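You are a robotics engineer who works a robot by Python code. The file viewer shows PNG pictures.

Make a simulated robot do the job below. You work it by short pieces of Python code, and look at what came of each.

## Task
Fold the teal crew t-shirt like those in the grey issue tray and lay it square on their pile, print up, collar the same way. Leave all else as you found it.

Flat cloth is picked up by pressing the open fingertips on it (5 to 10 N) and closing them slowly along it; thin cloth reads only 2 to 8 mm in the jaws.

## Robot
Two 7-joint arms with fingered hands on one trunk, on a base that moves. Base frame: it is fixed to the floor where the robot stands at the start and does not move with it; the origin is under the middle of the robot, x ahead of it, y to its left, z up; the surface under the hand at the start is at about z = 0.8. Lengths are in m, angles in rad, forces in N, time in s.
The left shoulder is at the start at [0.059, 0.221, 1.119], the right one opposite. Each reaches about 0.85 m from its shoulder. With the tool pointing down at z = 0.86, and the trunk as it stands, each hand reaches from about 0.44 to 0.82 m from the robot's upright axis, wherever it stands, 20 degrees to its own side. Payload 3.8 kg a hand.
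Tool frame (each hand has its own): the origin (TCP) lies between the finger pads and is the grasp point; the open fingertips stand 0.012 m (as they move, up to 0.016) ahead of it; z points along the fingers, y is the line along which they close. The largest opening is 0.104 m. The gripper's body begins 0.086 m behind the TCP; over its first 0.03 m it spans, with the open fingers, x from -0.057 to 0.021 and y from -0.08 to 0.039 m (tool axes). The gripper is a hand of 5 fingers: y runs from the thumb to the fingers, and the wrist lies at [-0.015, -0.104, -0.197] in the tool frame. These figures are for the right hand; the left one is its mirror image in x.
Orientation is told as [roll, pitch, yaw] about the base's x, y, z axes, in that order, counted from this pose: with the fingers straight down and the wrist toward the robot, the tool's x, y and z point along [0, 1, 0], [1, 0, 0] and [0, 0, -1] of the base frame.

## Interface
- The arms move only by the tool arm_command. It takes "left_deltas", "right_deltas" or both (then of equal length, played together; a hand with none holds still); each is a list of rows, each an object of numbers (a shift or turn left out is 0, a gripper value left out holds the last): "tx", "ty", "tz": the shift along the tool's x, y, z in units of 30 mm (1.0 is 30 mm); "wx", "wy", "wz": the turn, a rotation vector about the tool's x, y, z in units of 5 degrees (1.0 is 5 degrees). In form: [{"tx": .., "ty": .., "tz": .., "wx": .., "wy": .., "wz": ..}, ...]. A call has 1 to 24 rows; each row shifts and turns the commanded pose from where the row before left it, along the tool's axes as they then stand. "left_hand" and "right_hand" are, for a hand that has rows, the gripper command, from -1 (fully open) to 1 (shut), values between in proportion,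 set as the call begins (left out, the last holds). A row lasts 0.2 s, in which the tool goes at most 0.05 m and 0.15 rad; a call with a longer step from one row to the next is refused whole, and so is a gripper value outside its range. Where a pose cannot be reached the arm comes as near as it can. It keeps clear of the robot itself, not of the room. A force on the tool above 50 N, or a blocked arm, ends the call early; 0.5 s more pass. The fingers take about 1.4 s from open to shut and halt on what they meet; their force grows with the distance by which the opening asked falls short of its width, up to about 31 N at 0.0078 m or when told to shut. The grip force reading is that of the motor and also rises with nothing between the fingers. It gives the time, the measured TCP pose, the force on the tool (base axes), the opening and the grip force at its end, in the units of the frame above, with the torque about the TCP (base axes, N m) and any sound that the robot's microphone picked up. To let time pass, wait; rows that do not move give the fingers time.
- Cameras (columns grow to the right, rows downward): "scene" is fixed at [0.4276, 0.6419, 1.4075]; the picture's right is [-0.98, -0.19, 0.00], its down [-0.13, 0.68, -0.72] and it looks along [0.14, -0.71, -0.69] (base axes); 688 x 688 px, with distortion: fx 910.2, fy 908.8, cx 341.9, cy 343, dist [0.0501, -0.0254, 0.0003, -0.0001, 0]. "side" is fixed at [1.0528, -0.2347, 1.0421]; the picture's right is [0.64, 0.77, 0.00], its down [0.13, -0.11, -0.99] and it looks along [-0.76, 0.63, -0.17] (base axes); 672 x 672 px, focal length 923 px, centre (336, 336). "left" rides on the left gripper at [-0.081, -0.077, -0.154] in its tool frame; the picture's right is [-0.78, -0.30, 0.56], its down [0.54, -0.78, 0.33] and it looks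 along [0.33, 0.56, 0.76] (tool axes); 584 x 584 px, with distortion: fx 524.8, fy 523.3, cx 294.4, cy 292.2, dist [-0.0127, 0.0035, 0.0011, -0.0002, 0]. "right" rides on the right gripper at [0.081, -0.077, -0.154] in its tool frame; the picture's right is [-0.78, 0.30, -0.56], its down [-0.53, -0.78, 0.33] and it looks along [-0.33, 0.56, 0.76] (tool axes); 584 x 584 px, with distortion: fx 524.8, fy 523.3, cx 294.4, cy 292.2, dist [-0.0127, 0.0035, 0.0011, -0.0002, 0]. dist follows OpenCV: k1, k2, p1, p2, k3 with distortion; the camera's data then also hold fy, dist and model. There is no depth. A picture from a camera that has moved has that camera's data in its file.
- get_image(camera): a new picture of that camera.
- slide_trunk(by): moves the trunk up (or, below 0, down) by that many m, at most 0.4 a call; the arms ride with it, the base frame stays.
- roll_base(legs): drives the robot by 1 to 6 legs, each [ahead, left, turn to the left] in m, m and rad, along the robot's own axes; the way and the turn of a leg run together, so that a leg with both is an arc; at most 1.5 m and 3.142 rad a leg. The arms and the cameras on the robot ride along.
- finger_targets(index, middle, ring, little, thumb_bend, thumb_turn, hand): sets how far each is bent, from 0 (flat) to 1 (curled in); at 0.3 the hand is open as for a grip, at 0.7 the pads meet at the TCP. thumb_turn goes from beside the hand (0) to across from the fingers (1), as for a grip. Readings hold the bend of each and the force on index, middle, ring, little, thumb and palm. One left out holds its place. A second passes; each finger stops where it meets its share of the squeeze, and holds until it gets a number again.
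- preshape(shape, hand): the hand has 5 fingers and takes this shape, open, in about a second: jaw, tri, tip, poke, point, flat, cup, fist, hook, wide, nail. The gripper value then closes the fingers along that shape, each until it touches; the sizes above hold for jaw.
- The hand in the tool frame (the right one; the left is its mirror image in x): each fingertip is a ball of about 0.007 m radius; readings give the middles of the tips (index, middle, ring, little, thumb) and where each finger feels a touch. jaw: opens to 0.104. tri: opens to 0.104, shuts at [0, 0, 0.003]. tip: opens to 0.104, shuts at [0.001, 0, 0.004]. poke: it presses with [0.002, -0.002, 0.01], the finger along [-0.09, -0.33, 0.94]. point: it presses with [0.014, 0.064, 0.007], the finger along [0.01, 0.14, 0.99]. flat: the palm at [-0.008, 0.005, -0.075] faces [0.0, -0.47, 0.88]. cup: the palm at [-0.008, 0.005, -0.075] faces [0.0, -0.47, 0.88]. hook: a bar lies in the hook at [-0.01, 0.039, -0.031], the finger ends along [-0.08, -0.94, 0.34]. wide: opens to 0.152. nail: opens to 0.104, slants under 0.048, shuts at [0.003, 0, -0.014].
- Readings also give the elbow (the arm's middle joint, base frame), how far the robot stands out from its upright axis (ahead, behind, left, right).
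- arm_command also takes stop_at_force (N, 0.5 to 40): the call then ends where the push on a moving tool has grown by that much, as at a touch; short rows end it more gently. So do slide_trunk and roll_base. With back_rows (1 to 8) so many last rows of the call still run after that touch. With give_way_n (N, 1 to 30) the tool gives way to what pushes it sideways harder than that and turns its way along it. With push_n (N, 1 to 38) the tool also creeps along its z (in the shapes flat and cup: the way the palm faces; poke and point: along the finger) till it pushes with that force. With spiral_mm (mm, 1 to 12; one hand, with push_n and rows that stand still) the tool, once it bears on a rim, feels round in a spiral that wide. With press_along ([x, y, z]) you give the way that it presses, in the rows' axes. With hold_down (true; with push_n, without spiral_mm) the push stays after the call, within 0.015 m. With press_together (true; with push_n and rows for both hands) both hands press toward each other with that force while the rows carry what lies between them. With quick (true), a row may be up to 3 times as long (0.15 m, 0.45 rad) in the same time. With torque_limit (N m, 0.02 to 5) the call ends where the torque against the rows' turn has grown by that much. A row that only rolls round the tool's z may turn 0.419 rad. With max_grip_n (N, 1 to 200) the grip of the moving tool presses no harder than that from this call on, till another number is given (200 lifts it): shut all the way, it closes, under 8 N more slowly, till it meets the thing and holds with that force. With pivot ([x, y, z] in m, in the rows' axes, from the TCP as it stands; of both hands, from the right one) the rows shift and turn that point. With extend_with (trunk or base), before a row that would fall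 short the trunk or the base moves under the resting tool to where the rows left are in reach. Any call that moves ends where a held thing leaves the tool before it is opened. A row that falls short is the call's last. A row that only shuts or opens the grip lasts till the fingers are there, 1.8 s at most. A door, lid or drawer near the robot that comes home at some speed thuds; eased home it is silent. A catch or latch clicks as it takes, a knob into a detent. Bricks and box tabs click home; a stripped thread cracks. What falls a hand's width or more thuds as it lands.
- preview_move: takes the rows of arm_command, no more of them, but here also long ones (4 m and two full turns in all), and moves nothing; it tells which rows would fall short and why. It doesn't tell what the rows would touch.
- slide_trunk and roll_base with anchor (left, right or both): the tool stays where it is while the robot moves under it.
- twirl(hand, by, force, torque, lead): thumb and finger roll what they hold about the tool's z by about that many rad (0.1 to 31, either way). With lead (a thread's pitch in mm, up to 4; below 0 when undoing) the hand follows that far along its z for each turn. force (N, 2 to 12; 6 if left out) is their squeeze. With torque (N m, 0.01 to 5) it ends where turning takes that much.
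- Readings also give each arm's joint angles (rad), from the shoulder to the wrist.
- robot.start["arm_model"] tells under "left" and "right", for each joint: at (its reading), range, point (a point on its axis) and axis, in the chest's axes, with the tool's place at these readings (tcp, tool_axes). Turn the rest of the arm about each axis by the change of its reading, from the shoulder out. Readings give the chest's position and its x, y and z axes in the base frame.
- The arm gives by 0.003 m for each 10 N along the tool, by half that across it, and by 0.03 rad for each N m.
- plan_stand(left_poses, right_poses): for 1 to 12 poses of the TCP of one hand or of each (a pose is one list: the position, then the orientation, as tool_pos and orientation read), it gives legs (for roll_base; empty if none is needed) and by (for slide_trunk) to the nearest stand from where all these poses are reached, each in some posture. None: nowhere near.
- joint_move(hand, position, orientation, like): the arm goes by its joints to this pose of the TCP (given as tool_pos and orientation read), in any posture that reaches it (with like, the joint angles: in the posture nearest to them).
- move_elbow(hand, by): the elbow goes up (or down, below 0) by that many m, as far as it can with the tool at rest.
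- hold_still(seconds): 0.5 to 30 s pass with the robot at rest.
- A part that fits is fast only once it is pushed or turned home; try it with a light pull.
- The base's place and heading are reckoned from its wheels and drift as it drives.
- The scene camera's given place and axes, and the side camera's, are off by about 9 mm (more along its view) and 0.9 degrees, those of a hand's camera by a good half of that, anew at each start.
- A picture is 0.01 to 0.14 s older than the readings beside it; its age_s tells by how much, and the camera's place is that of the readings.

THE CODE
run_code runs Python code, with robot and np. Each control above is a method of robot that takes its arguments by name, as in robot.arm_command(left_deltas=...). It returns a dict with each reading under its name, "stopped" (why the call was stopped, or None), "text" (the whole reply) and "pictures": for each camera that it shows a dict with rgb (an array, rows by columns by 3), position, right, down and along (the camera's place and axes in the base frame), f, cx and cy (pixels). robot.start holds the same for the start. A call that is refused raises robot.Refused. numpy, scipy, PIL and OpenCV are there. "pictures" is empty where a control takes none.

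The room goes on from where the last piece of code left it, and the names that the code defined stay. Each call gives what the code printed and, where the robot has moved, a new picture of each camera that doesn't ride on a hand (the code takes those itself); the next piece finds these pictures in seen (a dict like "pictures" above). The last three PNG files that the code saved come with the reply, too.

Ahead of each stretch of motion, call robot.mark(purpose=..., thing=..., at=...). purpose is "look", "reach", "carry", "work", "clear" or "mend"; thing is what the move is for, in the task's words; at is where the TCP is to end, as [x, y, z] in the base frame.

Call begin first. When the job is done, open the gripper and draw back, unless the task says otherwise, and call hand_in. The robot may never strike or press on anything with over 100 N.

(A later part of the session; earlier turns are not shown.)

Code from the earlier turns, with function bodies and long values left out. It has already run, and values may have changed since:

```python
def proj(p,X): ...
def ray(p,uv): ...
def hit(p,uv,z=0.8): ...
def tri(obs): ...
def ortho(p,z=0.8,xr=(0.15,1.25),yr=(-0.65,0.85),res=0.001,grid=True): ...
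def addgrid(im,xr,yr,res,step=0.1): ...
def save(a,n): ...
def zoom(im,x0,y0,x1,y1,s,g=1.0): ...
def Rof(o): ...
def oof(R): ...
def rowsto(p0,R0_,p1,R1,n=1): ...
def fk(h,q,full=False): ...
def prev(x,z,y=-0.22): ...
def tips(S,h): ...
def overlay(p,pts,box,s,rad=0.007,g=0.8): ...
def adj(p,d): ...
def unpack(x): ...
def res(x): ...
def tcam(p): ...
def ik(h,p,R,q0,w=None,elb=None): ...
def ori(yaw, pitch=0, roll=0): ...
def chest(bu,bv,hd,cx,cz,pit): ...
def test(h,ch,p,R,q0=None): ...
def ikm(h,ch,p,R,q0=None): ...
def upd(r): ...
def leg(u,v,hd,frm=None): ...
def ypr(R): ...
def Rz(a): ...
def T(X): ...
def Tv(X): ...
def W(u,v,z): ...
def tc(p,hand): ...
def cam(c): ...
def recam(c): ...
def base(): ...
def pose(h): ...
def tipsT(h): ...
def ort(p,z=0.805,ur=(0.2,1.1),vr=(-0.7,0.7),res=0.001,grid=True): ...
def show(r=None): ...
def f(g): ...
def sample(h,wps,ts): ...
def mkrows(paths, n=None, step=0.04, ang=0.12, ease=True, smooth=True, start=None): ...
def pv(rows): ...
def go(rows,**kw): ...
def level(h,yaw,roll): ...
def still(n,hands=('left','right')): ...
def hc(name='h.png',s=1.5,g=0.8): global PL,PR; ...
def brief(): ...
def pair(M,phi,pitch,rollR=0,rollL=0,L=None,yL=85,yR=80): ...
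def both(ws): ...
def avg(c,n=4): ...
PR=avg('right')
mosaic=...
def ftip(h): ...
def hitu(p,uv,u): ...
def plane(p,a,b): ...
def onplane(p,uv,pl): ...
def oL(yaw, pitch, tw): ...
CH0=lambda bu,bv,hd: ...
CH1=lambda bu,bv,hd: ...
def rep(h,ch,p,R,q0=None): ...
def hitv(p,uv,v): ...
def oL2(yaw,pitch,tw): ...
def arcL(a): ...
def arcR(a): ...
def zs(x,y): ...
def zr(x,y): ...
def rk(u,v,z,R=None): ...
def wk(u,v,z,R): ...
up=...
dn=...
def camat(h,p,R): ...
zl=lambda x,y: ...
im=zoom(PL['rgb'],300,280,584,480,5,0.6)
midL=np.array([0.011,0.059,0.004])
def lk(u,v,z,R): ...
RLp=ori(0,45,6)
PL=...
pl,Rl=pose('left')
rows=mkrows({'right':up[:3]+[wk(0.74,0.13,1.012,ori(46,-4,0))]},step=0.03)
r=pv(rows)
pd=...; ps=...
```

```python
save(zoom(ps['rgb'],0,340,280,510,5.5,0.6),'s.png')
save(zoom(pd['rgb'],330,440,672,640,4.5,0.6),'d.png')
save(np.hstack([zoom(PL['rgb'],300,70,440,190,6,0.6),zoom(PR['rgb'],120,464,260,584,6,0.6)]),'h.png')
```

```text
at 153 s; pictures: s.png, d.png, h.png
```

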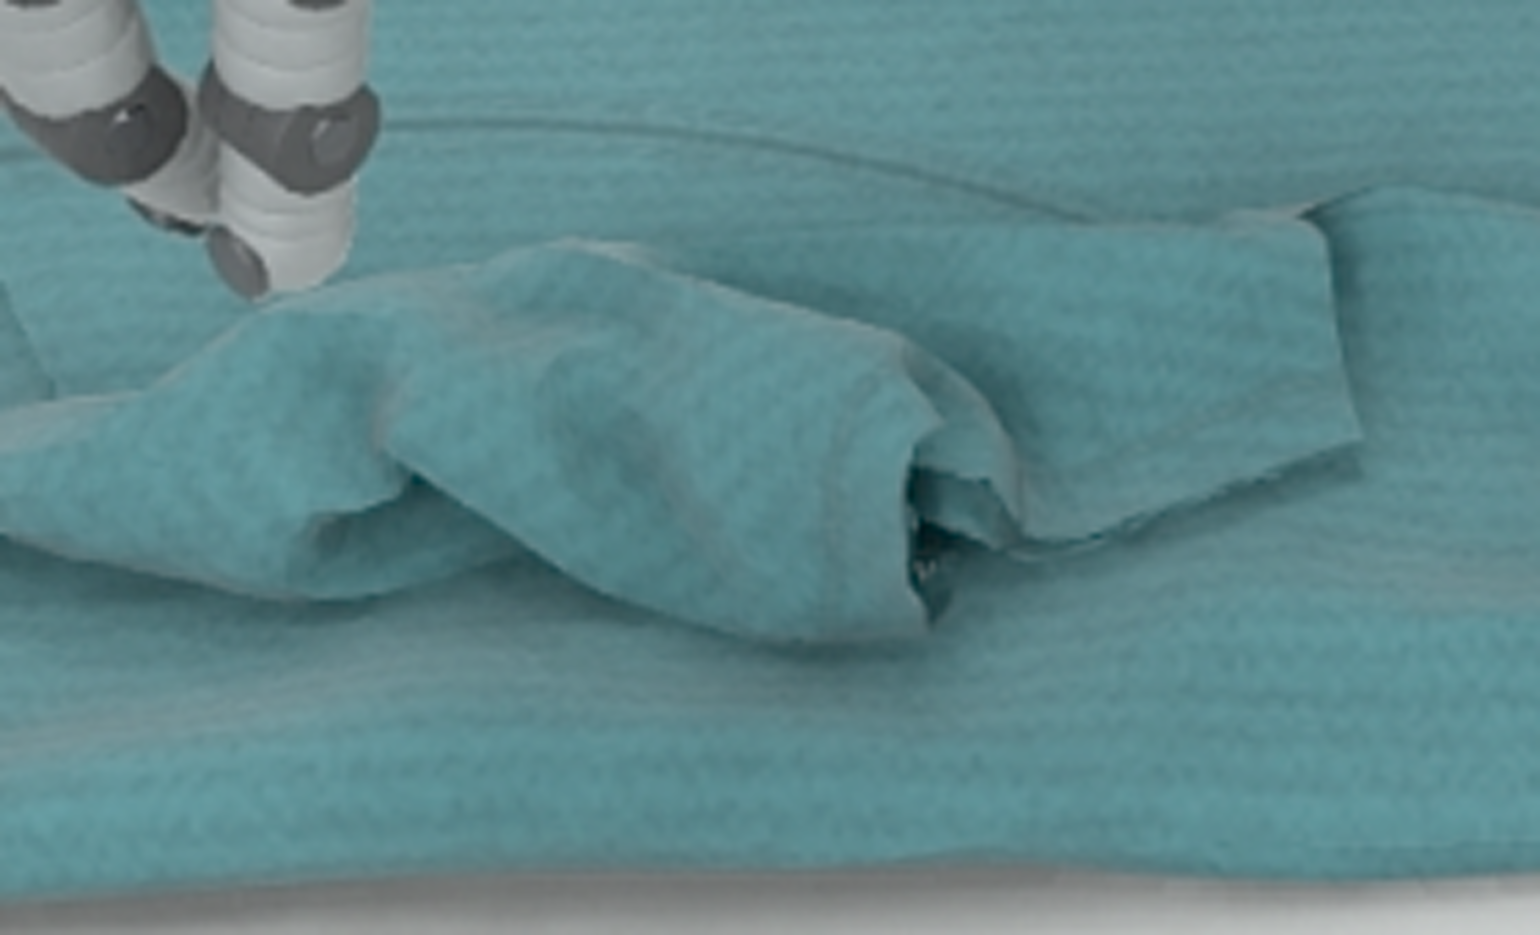

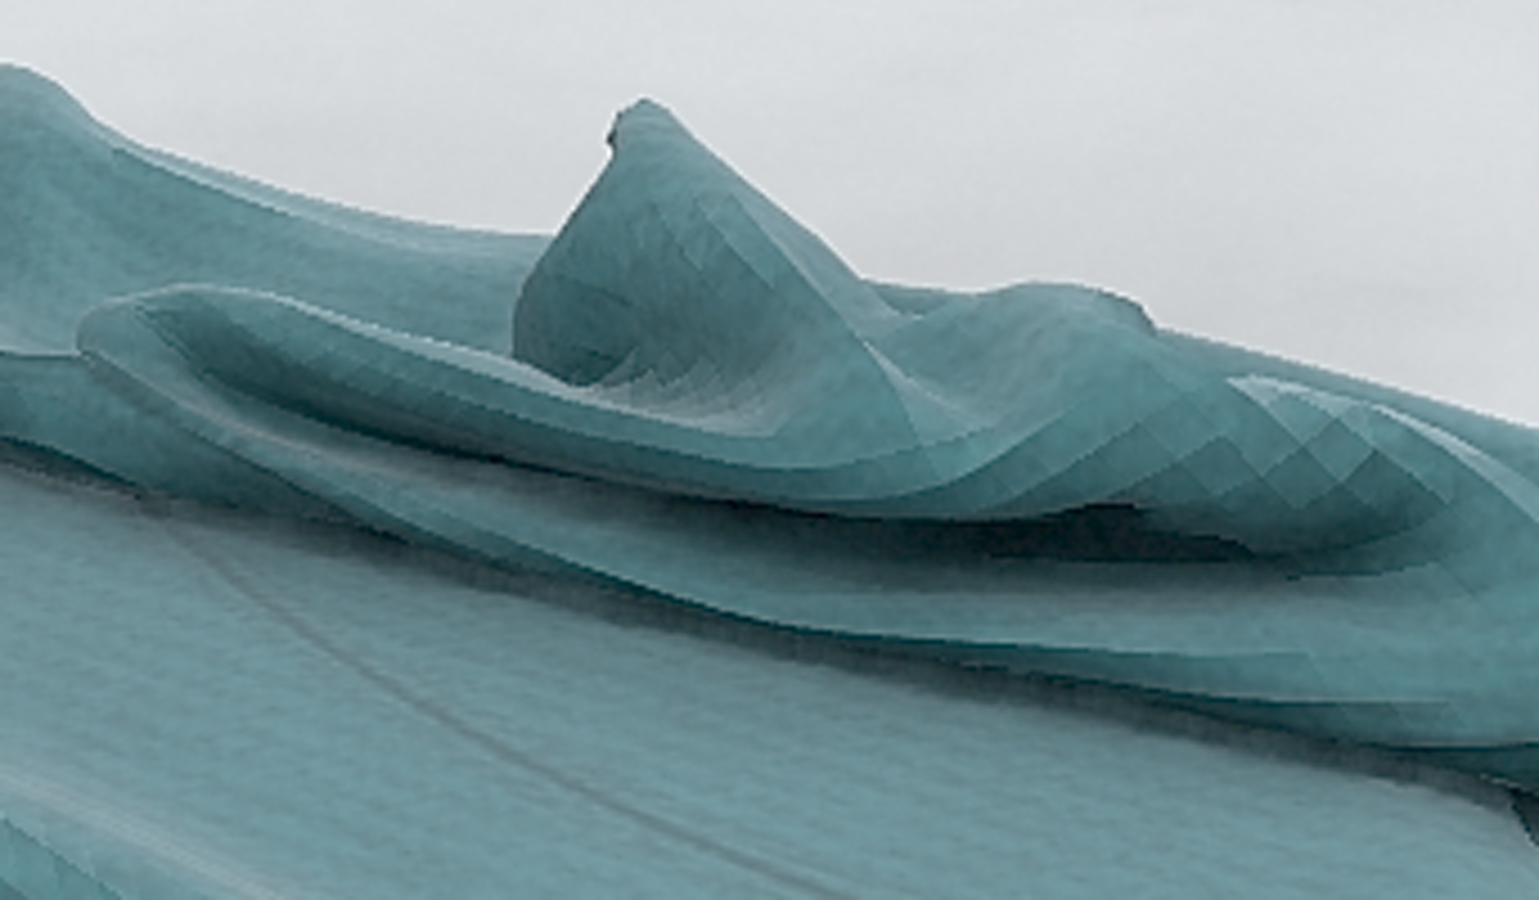

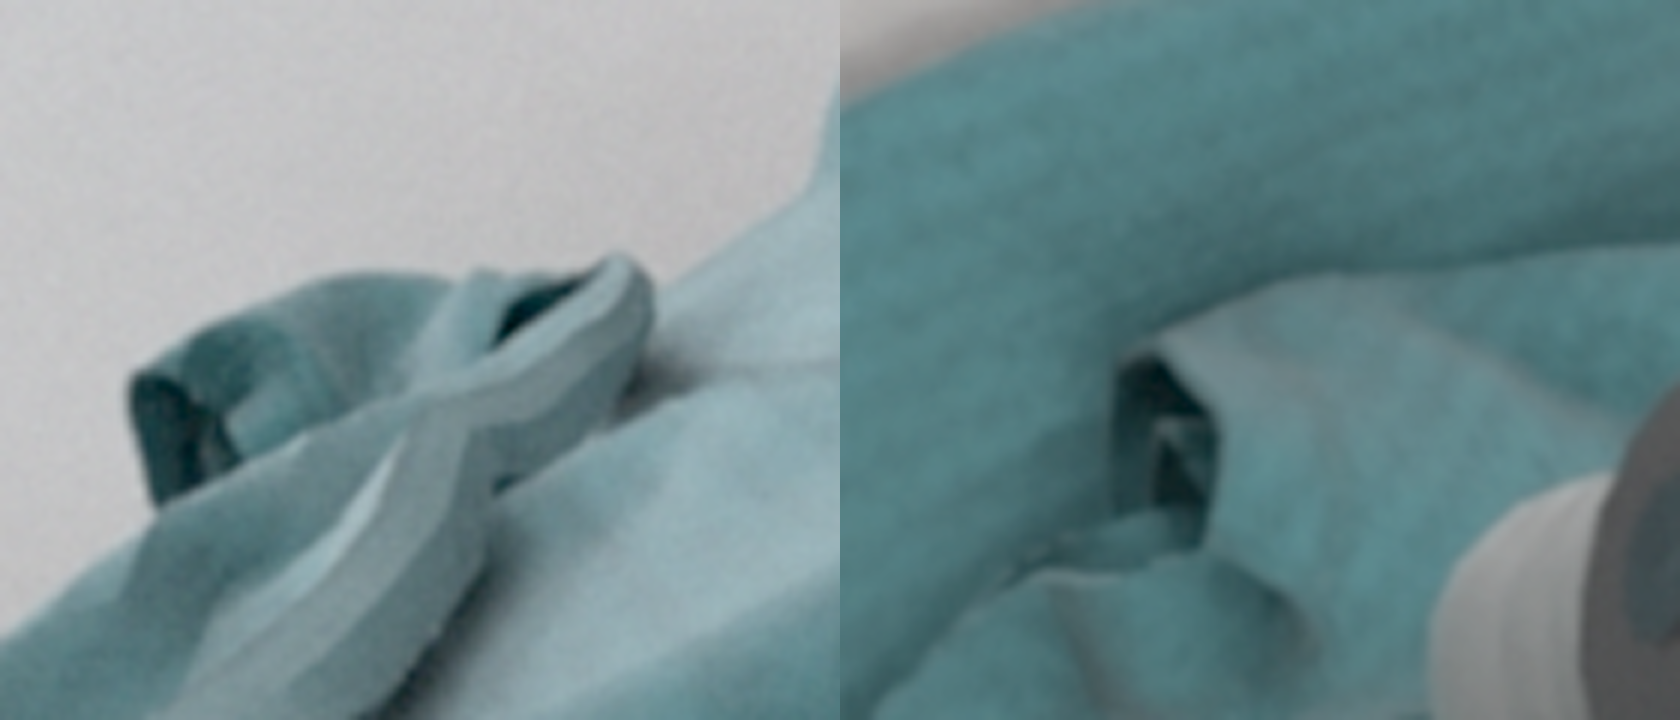

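```python
zs=lambda x,y:(x/5.5,340+y/5.5)
zd=lambda x,y:(330+x/4.5,440+y/4.5)
zL=lambda x,y:(300+x/6,70+y/6)
zR=lambda x,y:(120+(x-840)/6,464+y/6)
for s in [(905,345),(940,425),(910,470),(908,590),(930,630)]:
    X,e=tri([(ps,zs(*s)),(pd,zd(640,102))]);print(s,'side peak',np.round(X,3),e)
    for rr in [(1150,345),(1215,410),(1210,545),(1115,480)]:
        X,e=tri([(ps,zs(*s)),(PR,zR(*rr))]);print('    R',rr,np.round(X,3),e)
X,e=tri([(PL,zL(150,372)),(pd,zd(640,102))]);print('L/side',np.round(X,3),e,np.round((proj(ps,X)-[0,340])*5.5))
print('ridge2',tri([(ps,zs(570,240)),(pd,zd(880,350))]),tri([(ps,zs(390,440)),(pd,zd(1040,290))]))
print(overlay.__doc__)
save(np.hstack([overlay(ps,tipsT('right'),(0,240,220,420),4),overlay(pd,tipsT('right'),(420,100,640,280),4)]),'o.png')
```

```text
(905, 345) side peak [0.692 0.03  0.86 ] [array([-2.7,  1.3]), array([-3.7, -0.9])]
    R (1150, 345) [0.678 0.052 0.882] [array([8.2, 1.9]), array([11.9, -3.4])]
    R (1215, 410) [0.682 0.043 0.873] [array([5. , 1.3]), array([ 7.3, -1.9])]
    R (1210, 545) [0.685 0.027 0.856] [array([6.3, 1.6]), array([ 9. , -2.6])]
    R (1115, 480) [0.679 0.039 0.868] [array([11.2,  2.3]), array([16.1, -5.2])]
(940, 425) side peak [0.686 0.042 0.855] [array([-2.2,  1. ]), array([-3. , -0.7])]
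    R (1150, 345) [0.68  0.049 0.863] [array([3.2, 0.8]), array([ 4.5, -1.2])]
    R (1215, 410) [0.684 0.039 0.853] [array([-0. , -0.1]), array([-0., -0.])]
    R (1210, 545) [0.688 0.022 0.834] [array([1.3, 0.3]), array([ 1.8, -0.5])]
    R (1115, 480) [0.681 0.034 0.846] [array([6.3, 1.4]), array([ 8.8, -2.7])]
(910, 470) side peak [0.687 0.047 0.853] [array([ 1.6, -0.9]), array([2.2, 0.5])]
    R (1150, 345) [0.685 0.046 0.85 ] [array([4.6, 1.1]), array([ 6.3, -1.7])]
    R (1215, 410) [0.69  0.035 0.839] [array([1.2, 0.3]), array([ 1.7, -0.5])]
    R (1210, 545) [0.694 0.018 0.818] [array([2.6, 0.6]), array([ 3.5, -1. ])]
    R (1115, 480) [0.686 0.031 0.832] [array([7.8, 1.6]), array([10.5, -3.3])]
(908, 590) side peak [0.683 0.062 0.848] [array([ 6.3, -3.3]), array([8. , 1.7])]
    R (1150, 345) [0.693 0.039 0.816] [array([1.7, 0.4]), array([ 2.2, -0.6])]
    R (1215, 410) [0.699 0.028 0.804] [array([-1.8, -0.6]), array([-2.3,  0.5])]
    R (1210, 545) [0.703 0.008 0.779] [array([-0.4, -0.2]), array([-0.4,  0.1])]
    R (1115, 480) [0.695 0.022 0.794] [array([5.1, 1.1]), array([ 6.5, -2. ])]
(930, 630) side peak [0.679 0.068 0.846] [array([ 6.1, -3.3]), array([7.8, 1.7])]
    R (1150, 345) [0.694 0.037 0.805] [array([-1.2, -0.4]), array([-1.5,  0.3])]
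    R (1215, 410) [0.7   0.026 0.793] [array([-4.7, -1.5]), array([-6. ,  1.3])]
    R (1210, 545) [0.704 0.005 0.767] [array([-3.2, -1. ]), array([-4.1,  0.9])]
    R (1115, 480) [0.696 0.02  0.782] [array([2.2, 0.4]), array([ 2.8, -0.8])]
L/side [0.689 0.04  0.86 ] [array([2.4, 1.9]), array([ 0.6, -5.2])] [899. 400.]
ridge2 (array([ 0.74753514, -0.00676214,  0.84719583]), [array([-1.8,  0.6]), array([-2.7, -0.4])]) (array([0.76113333, 0.02939885, 0.84667393]), [array([ 7.5, -2.6]), array([10.6,  1. ])])
None
at 153 s; pictures: o.png
```

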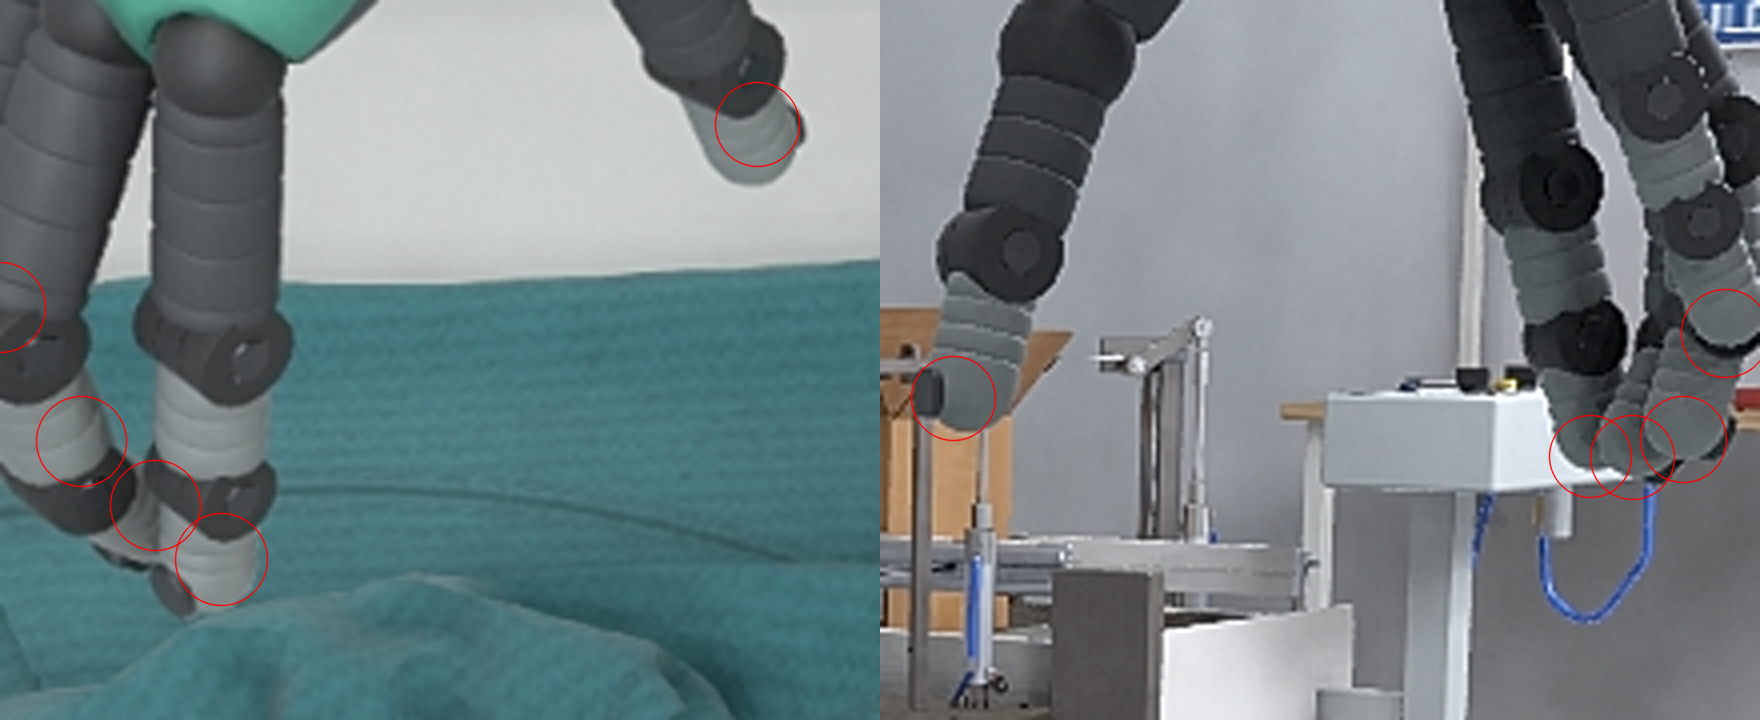

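```python
Rp=ori(58,0,12)
tp=np.array([0.697,0.036,0.840])
rows=mkrows({'right':[(tp+np.array([-0.004,0.004,0.05]),Rp),(tp,Rp)]},step=0.03)
r=pv(rows)
if 'every row' in r['text']:
    robot.mark(purpose='mend',thing='teal crew t-shirt: pinch the cuff corner',at=W(*tp).tolist())
    go(rows,right_hand=0.0)
    PR=cam('right');ps=cam('scene');pd=cam('side')
    print(tipsT('right'))
    save(zoom(PR['rgb'],100,200,484,584,3,0.6),'h.png')
    save(np.hstack([zoom(ps['rgb'],80,340,260,510,4.6,0.6),zoom(pd['rgb'],400,400,580,570,4.6,0.6)]),'s.png')
```

```text
8 rows: ['every row is in reach']
stopped None t 155.3 base [ 0.022 -0.113 60.188] trunk [-0.2, 0.256] chest [ 0.036 -0.098  1.126] pitch 9.9 out [0.53, 0.37, 0.43, 0.56]
left [0.2676 0.0741 0.7801] [ 0.2 45.1  6.6] F [0.2 0.2 2.7] gap 0.096 gf 0.0 [0.0, 0.0, 0.0, 0.0, 0.0, 0.0] q [-0.031, 0.562, -0.871, 2.173, 0.923, -0.227, -0.665] elb [-0.27  0.09  0.86]
right [0.6976 0.0378 0.8403] [58.1 -0.  12. ] F [ 0.2 -0.2  0.2] gap 0.0522 gf 0.0 [0.0, 0.1, 0.1, 0.1, 0.1, 0.0] q [0.173, 1.951, -0.518, 1.923, 1.089, -0.463, 0.71] elb [ 0.5  -0.29  1.22]
  extra {"right joints allow a turn about the tool's z of": [1.571, 0.0]}
[[0.71126369 0.06845166 0.83522515]
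 [0.72448896 0.05985587 0.83846778]
 [0.73912703 0.05308969 0.84543955]
 [0.7498855  0.04779873 0.8619744 ]
 [0.68014083 0.00854809 0.83736528]]
at 155 s; pictures: scene, side, h.png, s.png
```

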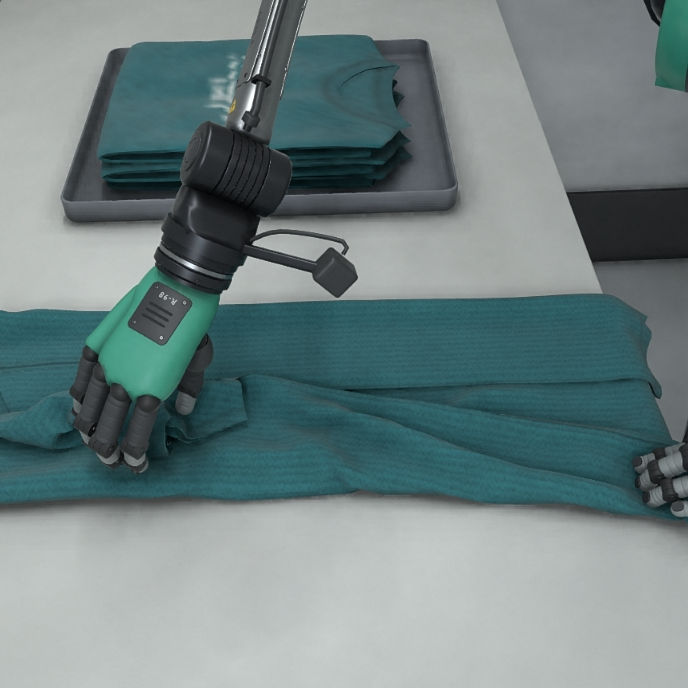

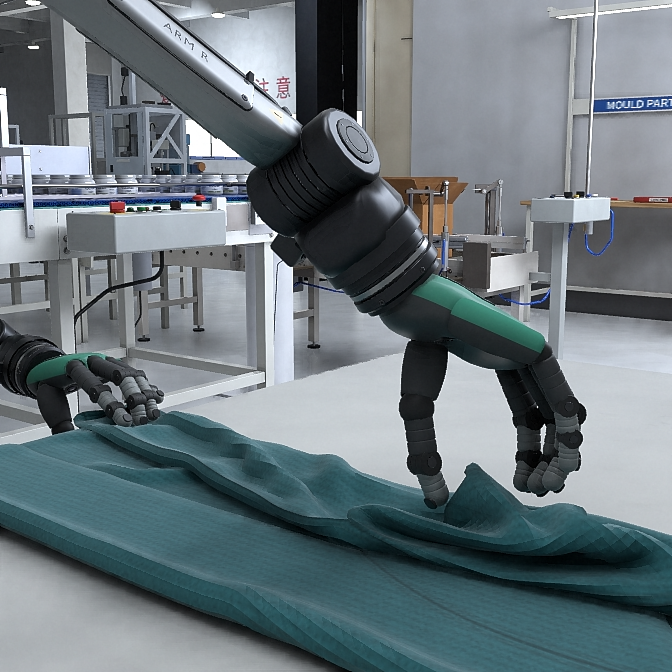

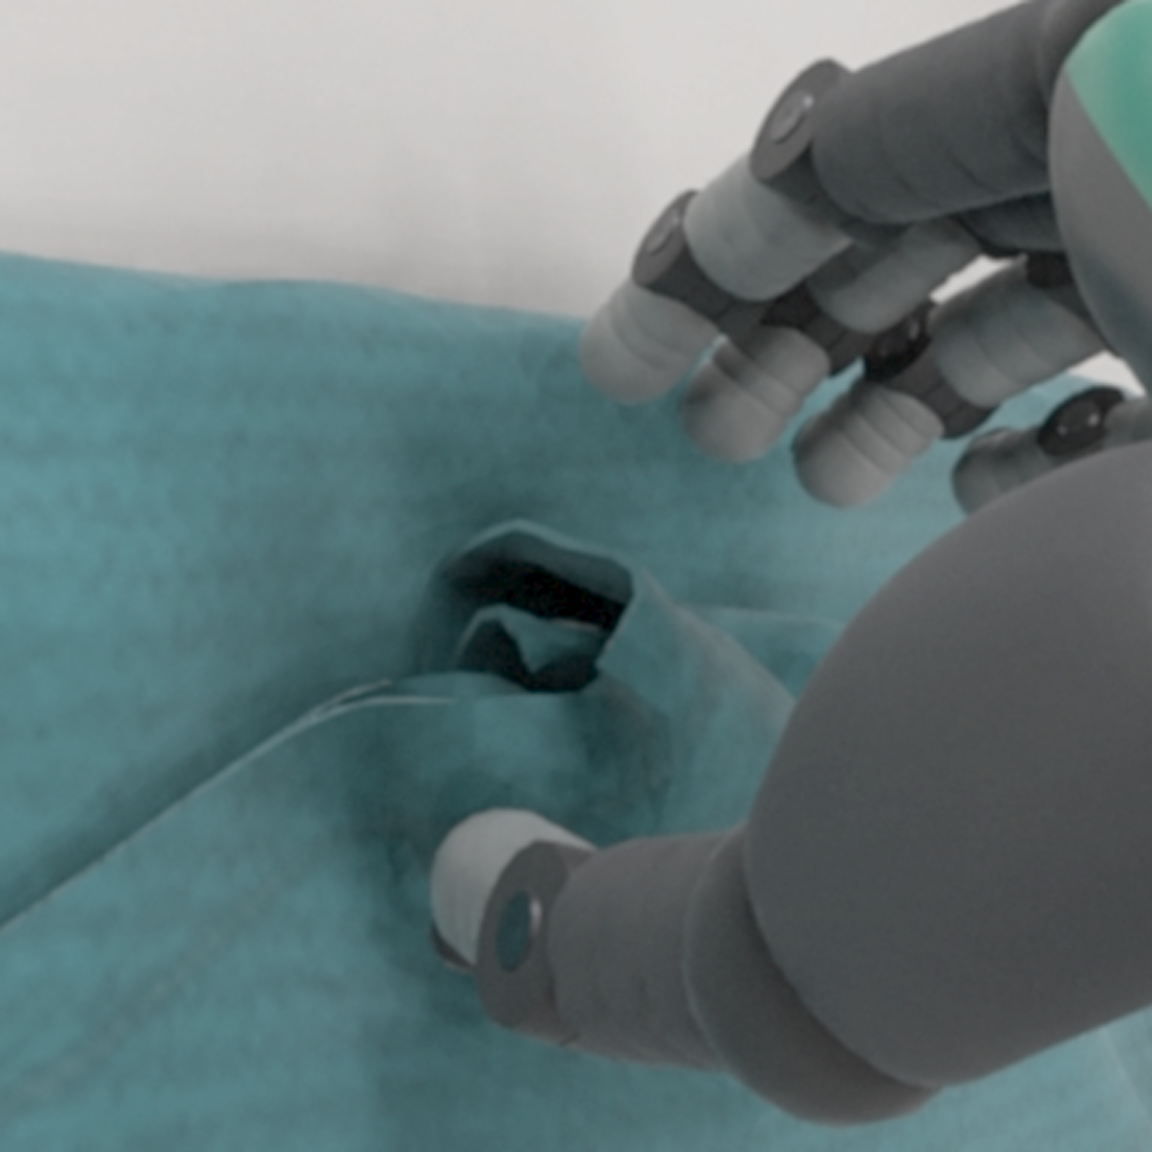

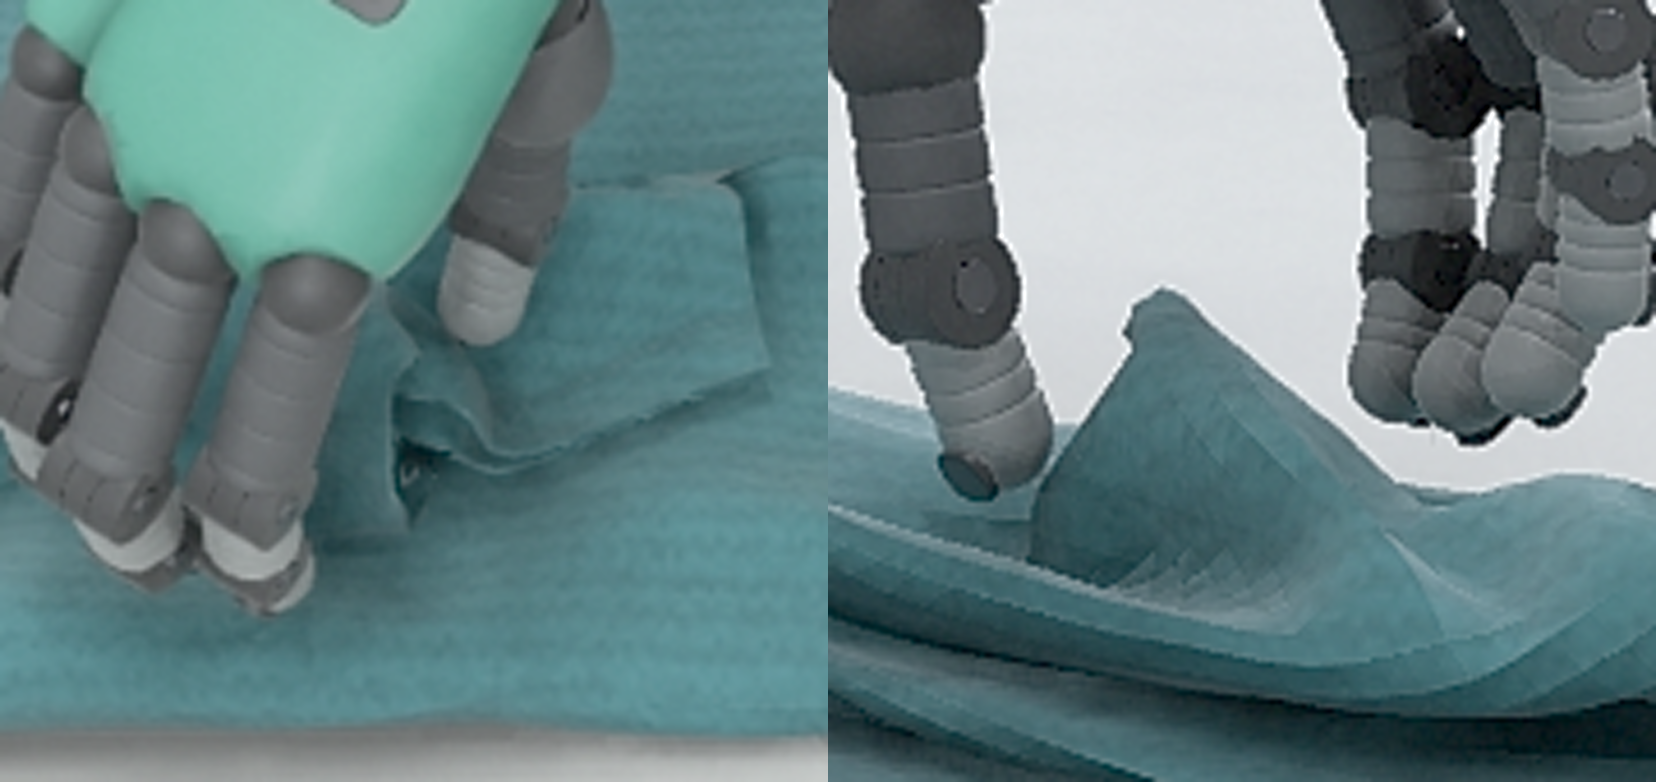

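```python
pr,Rr=pose('right')
rows=mkrows({'right':[(pr+np.array([0.001,0.002,0.004]),Rr)]},n=2,ease=False)
rows['right_deltas']+= [{'tx':0.0}]*4
go(rows,right_hand=1.0)
PR=cam('right');a=zoom(PR['rgb'],100,200,484,584,2.2,0.6)
robot.mark(purpose='mend',thing='teal crew t-shirt: re-lay the second flap',at=W(0.74,-0.07,0.85).tolist())
rows=mkrows({'right':[(np.array([0.715,0.045,0.92]),ori(52,0,6)),(np.array([0.735,0.09,0.99]),ori(42,0,0))]},step=0.025)
r=pv(rows)
if 'every row' in r['text']:
    go(rows)
    PR=cam('right');ps=cam('scene');pd=cam('side');PL=cam('left')
    save(np.hstack([a,zoom(PR['rgb'],100,200,484,584,2.2,0.6)]),'h.png')
    save(zoom(PL['rgb'],100,0,584,400,2.5,0.65),'l.png')
```

```text
stopped None t 157.0 base [ 0.022 -0.113 60.188] trunk [-0.2, 0.256] chest [ 0.036 -0.098  1.126] pitch 9.9 out [0.52, 0.37, 0.43, 0.56]
left [0.2676 0.074  0.7801] [ 0.2 45.1  6.6] F [0.2 0.3 2.3] gap 0.096 gf 0.1 [0.1, 0.0, 0.0, 0.0, 0.1, 0.1] q [-0.03, 0.564, -0.871, 2.173, 0.923, -0.225, -0.667] elb [-0.27  0.09  0.86]
right [0.6983 0.0394 0.8448] [58.1 -0.  12. ] F [-0.2  0.   0.2] gap 0.0024 gf 0.1 [0.1, 0.0, 0.0, 0.0, 0.1, 0.0] q [0.168, 1.958, -0.504, 1.92, 1.114, -0.466, 0.695] elb [ 0.5  -0.29  1.22]
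  extra {'left_mean force': [0.03, -0.23, 3.02], 'right_mean force': [-0.08, -0.03, 0.19], "right joints allow a turn about the tool's z of": [1.571, 0.0]}
8 rows: ['every row is in reach']
stopped None t 159.8 base [ 0.022 -0.113 60.188] trunk [-0.2, 0.256] chest [ 0.036 -0.098  1.127] pitch 9.9 out [0.57, 0.37, 0.43, 0.58]
left [0.2676 0.0741 0.7802] [ 0.2 45.1  6.6] F [0.5 0.2 2.8] gap 0.096 gf 0.0 [0.1, 0.1, 0.0, 0.1, 0.0, 0.0] q [-0.03, 0.564, -0.873, 2.171, 0.925, -0.225, -0.667] elb [-0.27  0.09  0.86]
right [0.7351 0.0897 0.9899] [41.9  0.1  0.1] F [ 0.1 -0.3  0. ] gap 0.0 gf 31.0 [0.0, 0.0, 0.0, 0.0, 0.1, 0.2] q [0.066, 2.089, -0.124, 1.665, 1.765, -0.717, 0.518] elb [ 0.49 -0.26  1.26]
  extra {"right joints allow a turn about the tool's z of": [2.443, -1.745]}
at 161 s; pictures: scene, side, h.png, l.png
```

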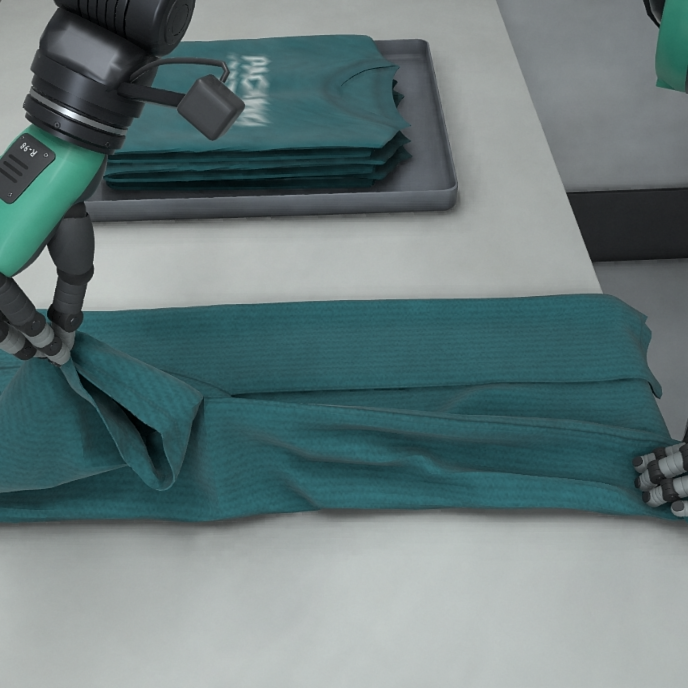

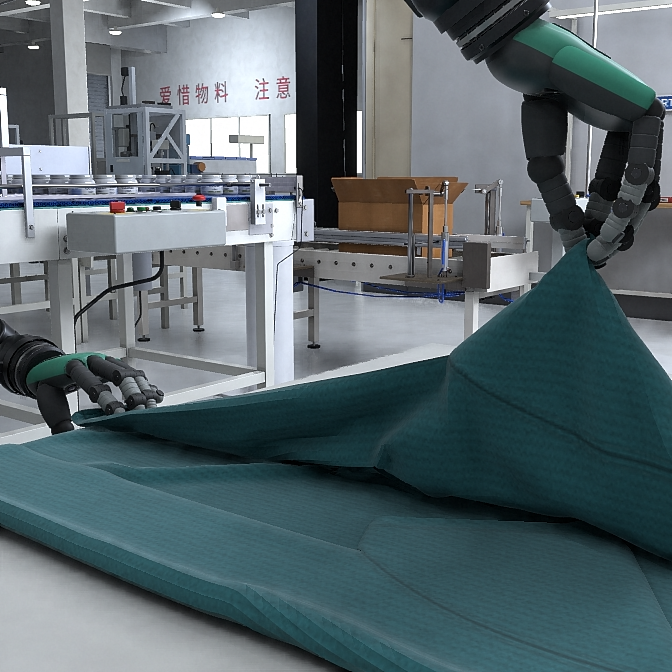

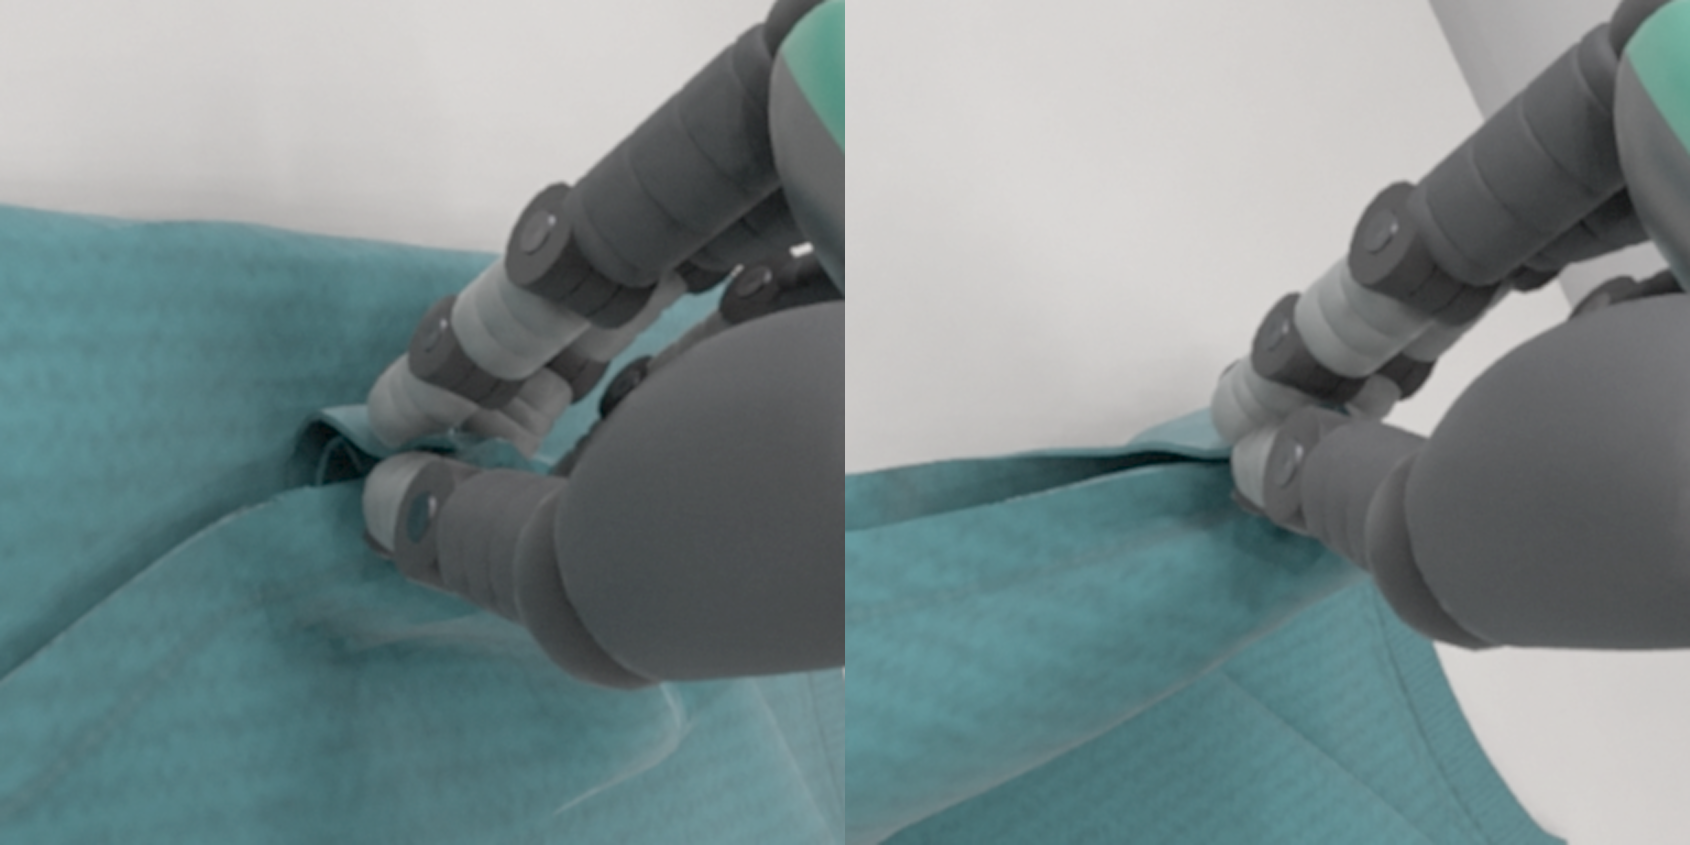

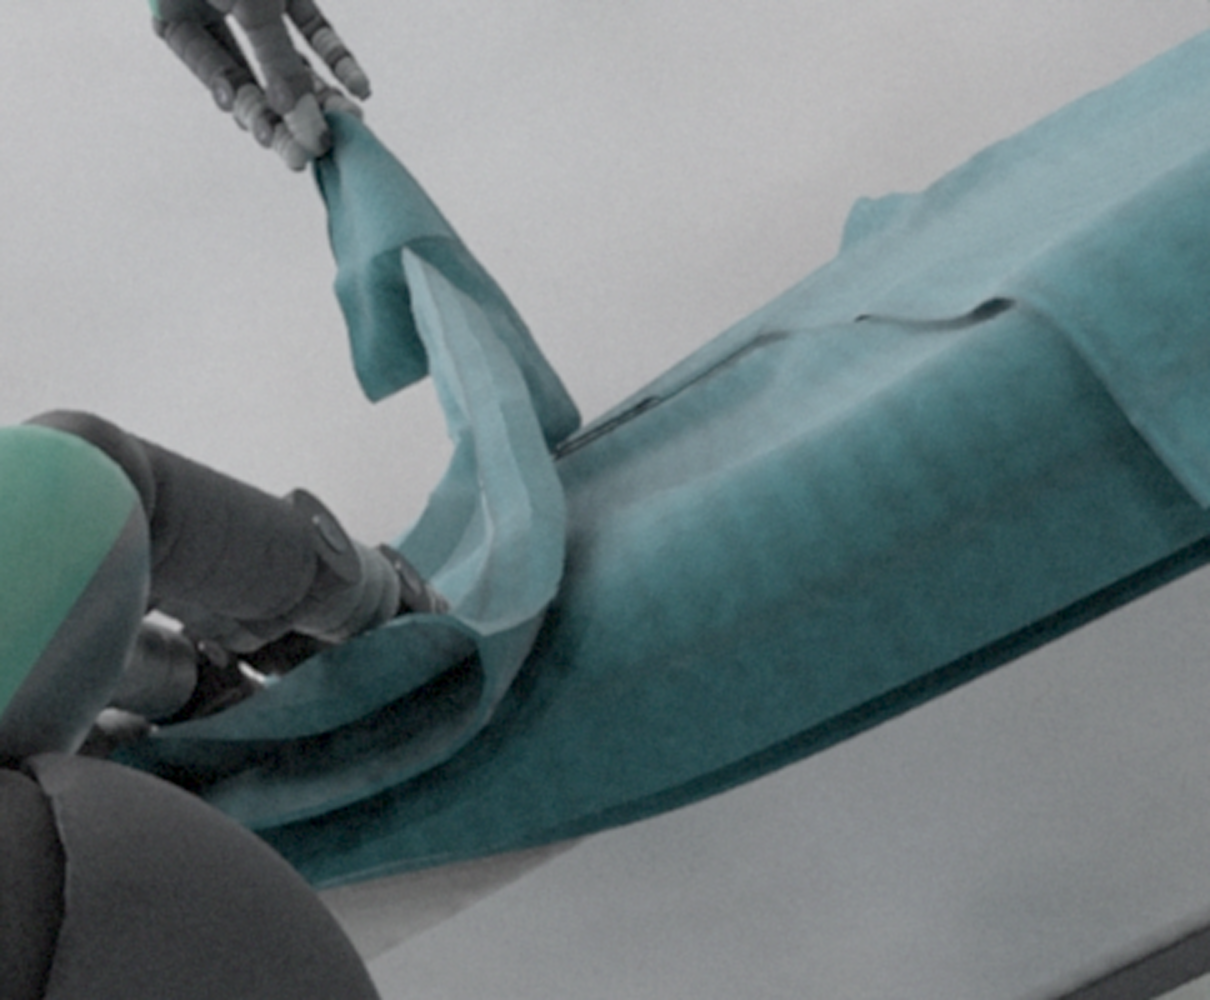

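```python
out=[(np.array([0.73,0.16,0.998]),ori(58,0,0)),(np.array([0.722,0.22,0.978]),ori(72,0,0))]
for fin in [ori(80,30,-15),ori(80,30,0),ori(75,25,-10),ori(85,20,0),ori(70,35,-10),ori(90,35,0)]:
    back=[(np.array([0.722,0.12,0.97]),ori(78,8,0)),(np.array([0.722,0.02,0.935]),ori(80,18,-5)),(np.array([0.722,-0.055,0.85]),fin)]
    print(np.round(ypr(fin)),end=' ');pv(mkrows({'right':out+back},step=0.04))
rows=mkrows({'right':out},step=0.03)
r=pv(rows)
if 'every row' in r['text']:
    go(rows)
    PR=cam('right');ps=cam('scene');pd=cam('side');PL=cam('left')
    save(mosaic([ps],z=0.81,vr=(-0.3,0.3),ur=(0.2,1.0)),'m.png')
    hc('h.png')
```

```text
[ 80.  30. -15.] 14 rows: ['every row is in reach']
[80. 30. -0.] 14 rows: ['every row is in reach']
[ 75.  25. -10.] 14 rows: ['every row is in reach']
[85. 20. -0.] 14 rows: ['every row is in reach']
[ 70.  35. -10.] 14 rows: ['every row is in reach']
[90. 35. -0.] 14 rows: ['every row is in reach']
6 rows: ['every row is in reach']
stopped None t 163.0 base [ 0.022 -0.113 60.188] trunk [-0.2, 0.256] chest [ 0.036 -0.098  1.127] pitch 9.9 out [0.69, 0.37, 0.43, 0.52]
left [0.2676 0.0738 0.7803] [ 0.2 45.1  6.6] F [ 0.  -0.4  2.5] gap 0.0966 gf 0.1 [0.0, 0.0, 0.1, 0.1, 0.1, 0.0] q [-0.03, 0.564, -0.873, 2.171, 0.925, -0.225, -0.667] elb [-0.27  0.09  0.86]
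right [0.722  0.2196 0.9783] [72.2  0.2 -0.4] F [ 0.1 -0.3  0.1] gap 0.0 gf 31.1 [0.0, 0.1, 0.0, 0.0, 0.0, 0.0] q [-0.681, 2.173, 0.588, 1.215, 2.243, -0.764, -0.29] elb [ 0.52 -0.16  1.22]
  extra {"right joints allow a turn about the tool's z of": [1.92, -0.698]}
at 164 s; pictures: scene, side, m.png, h.png
```

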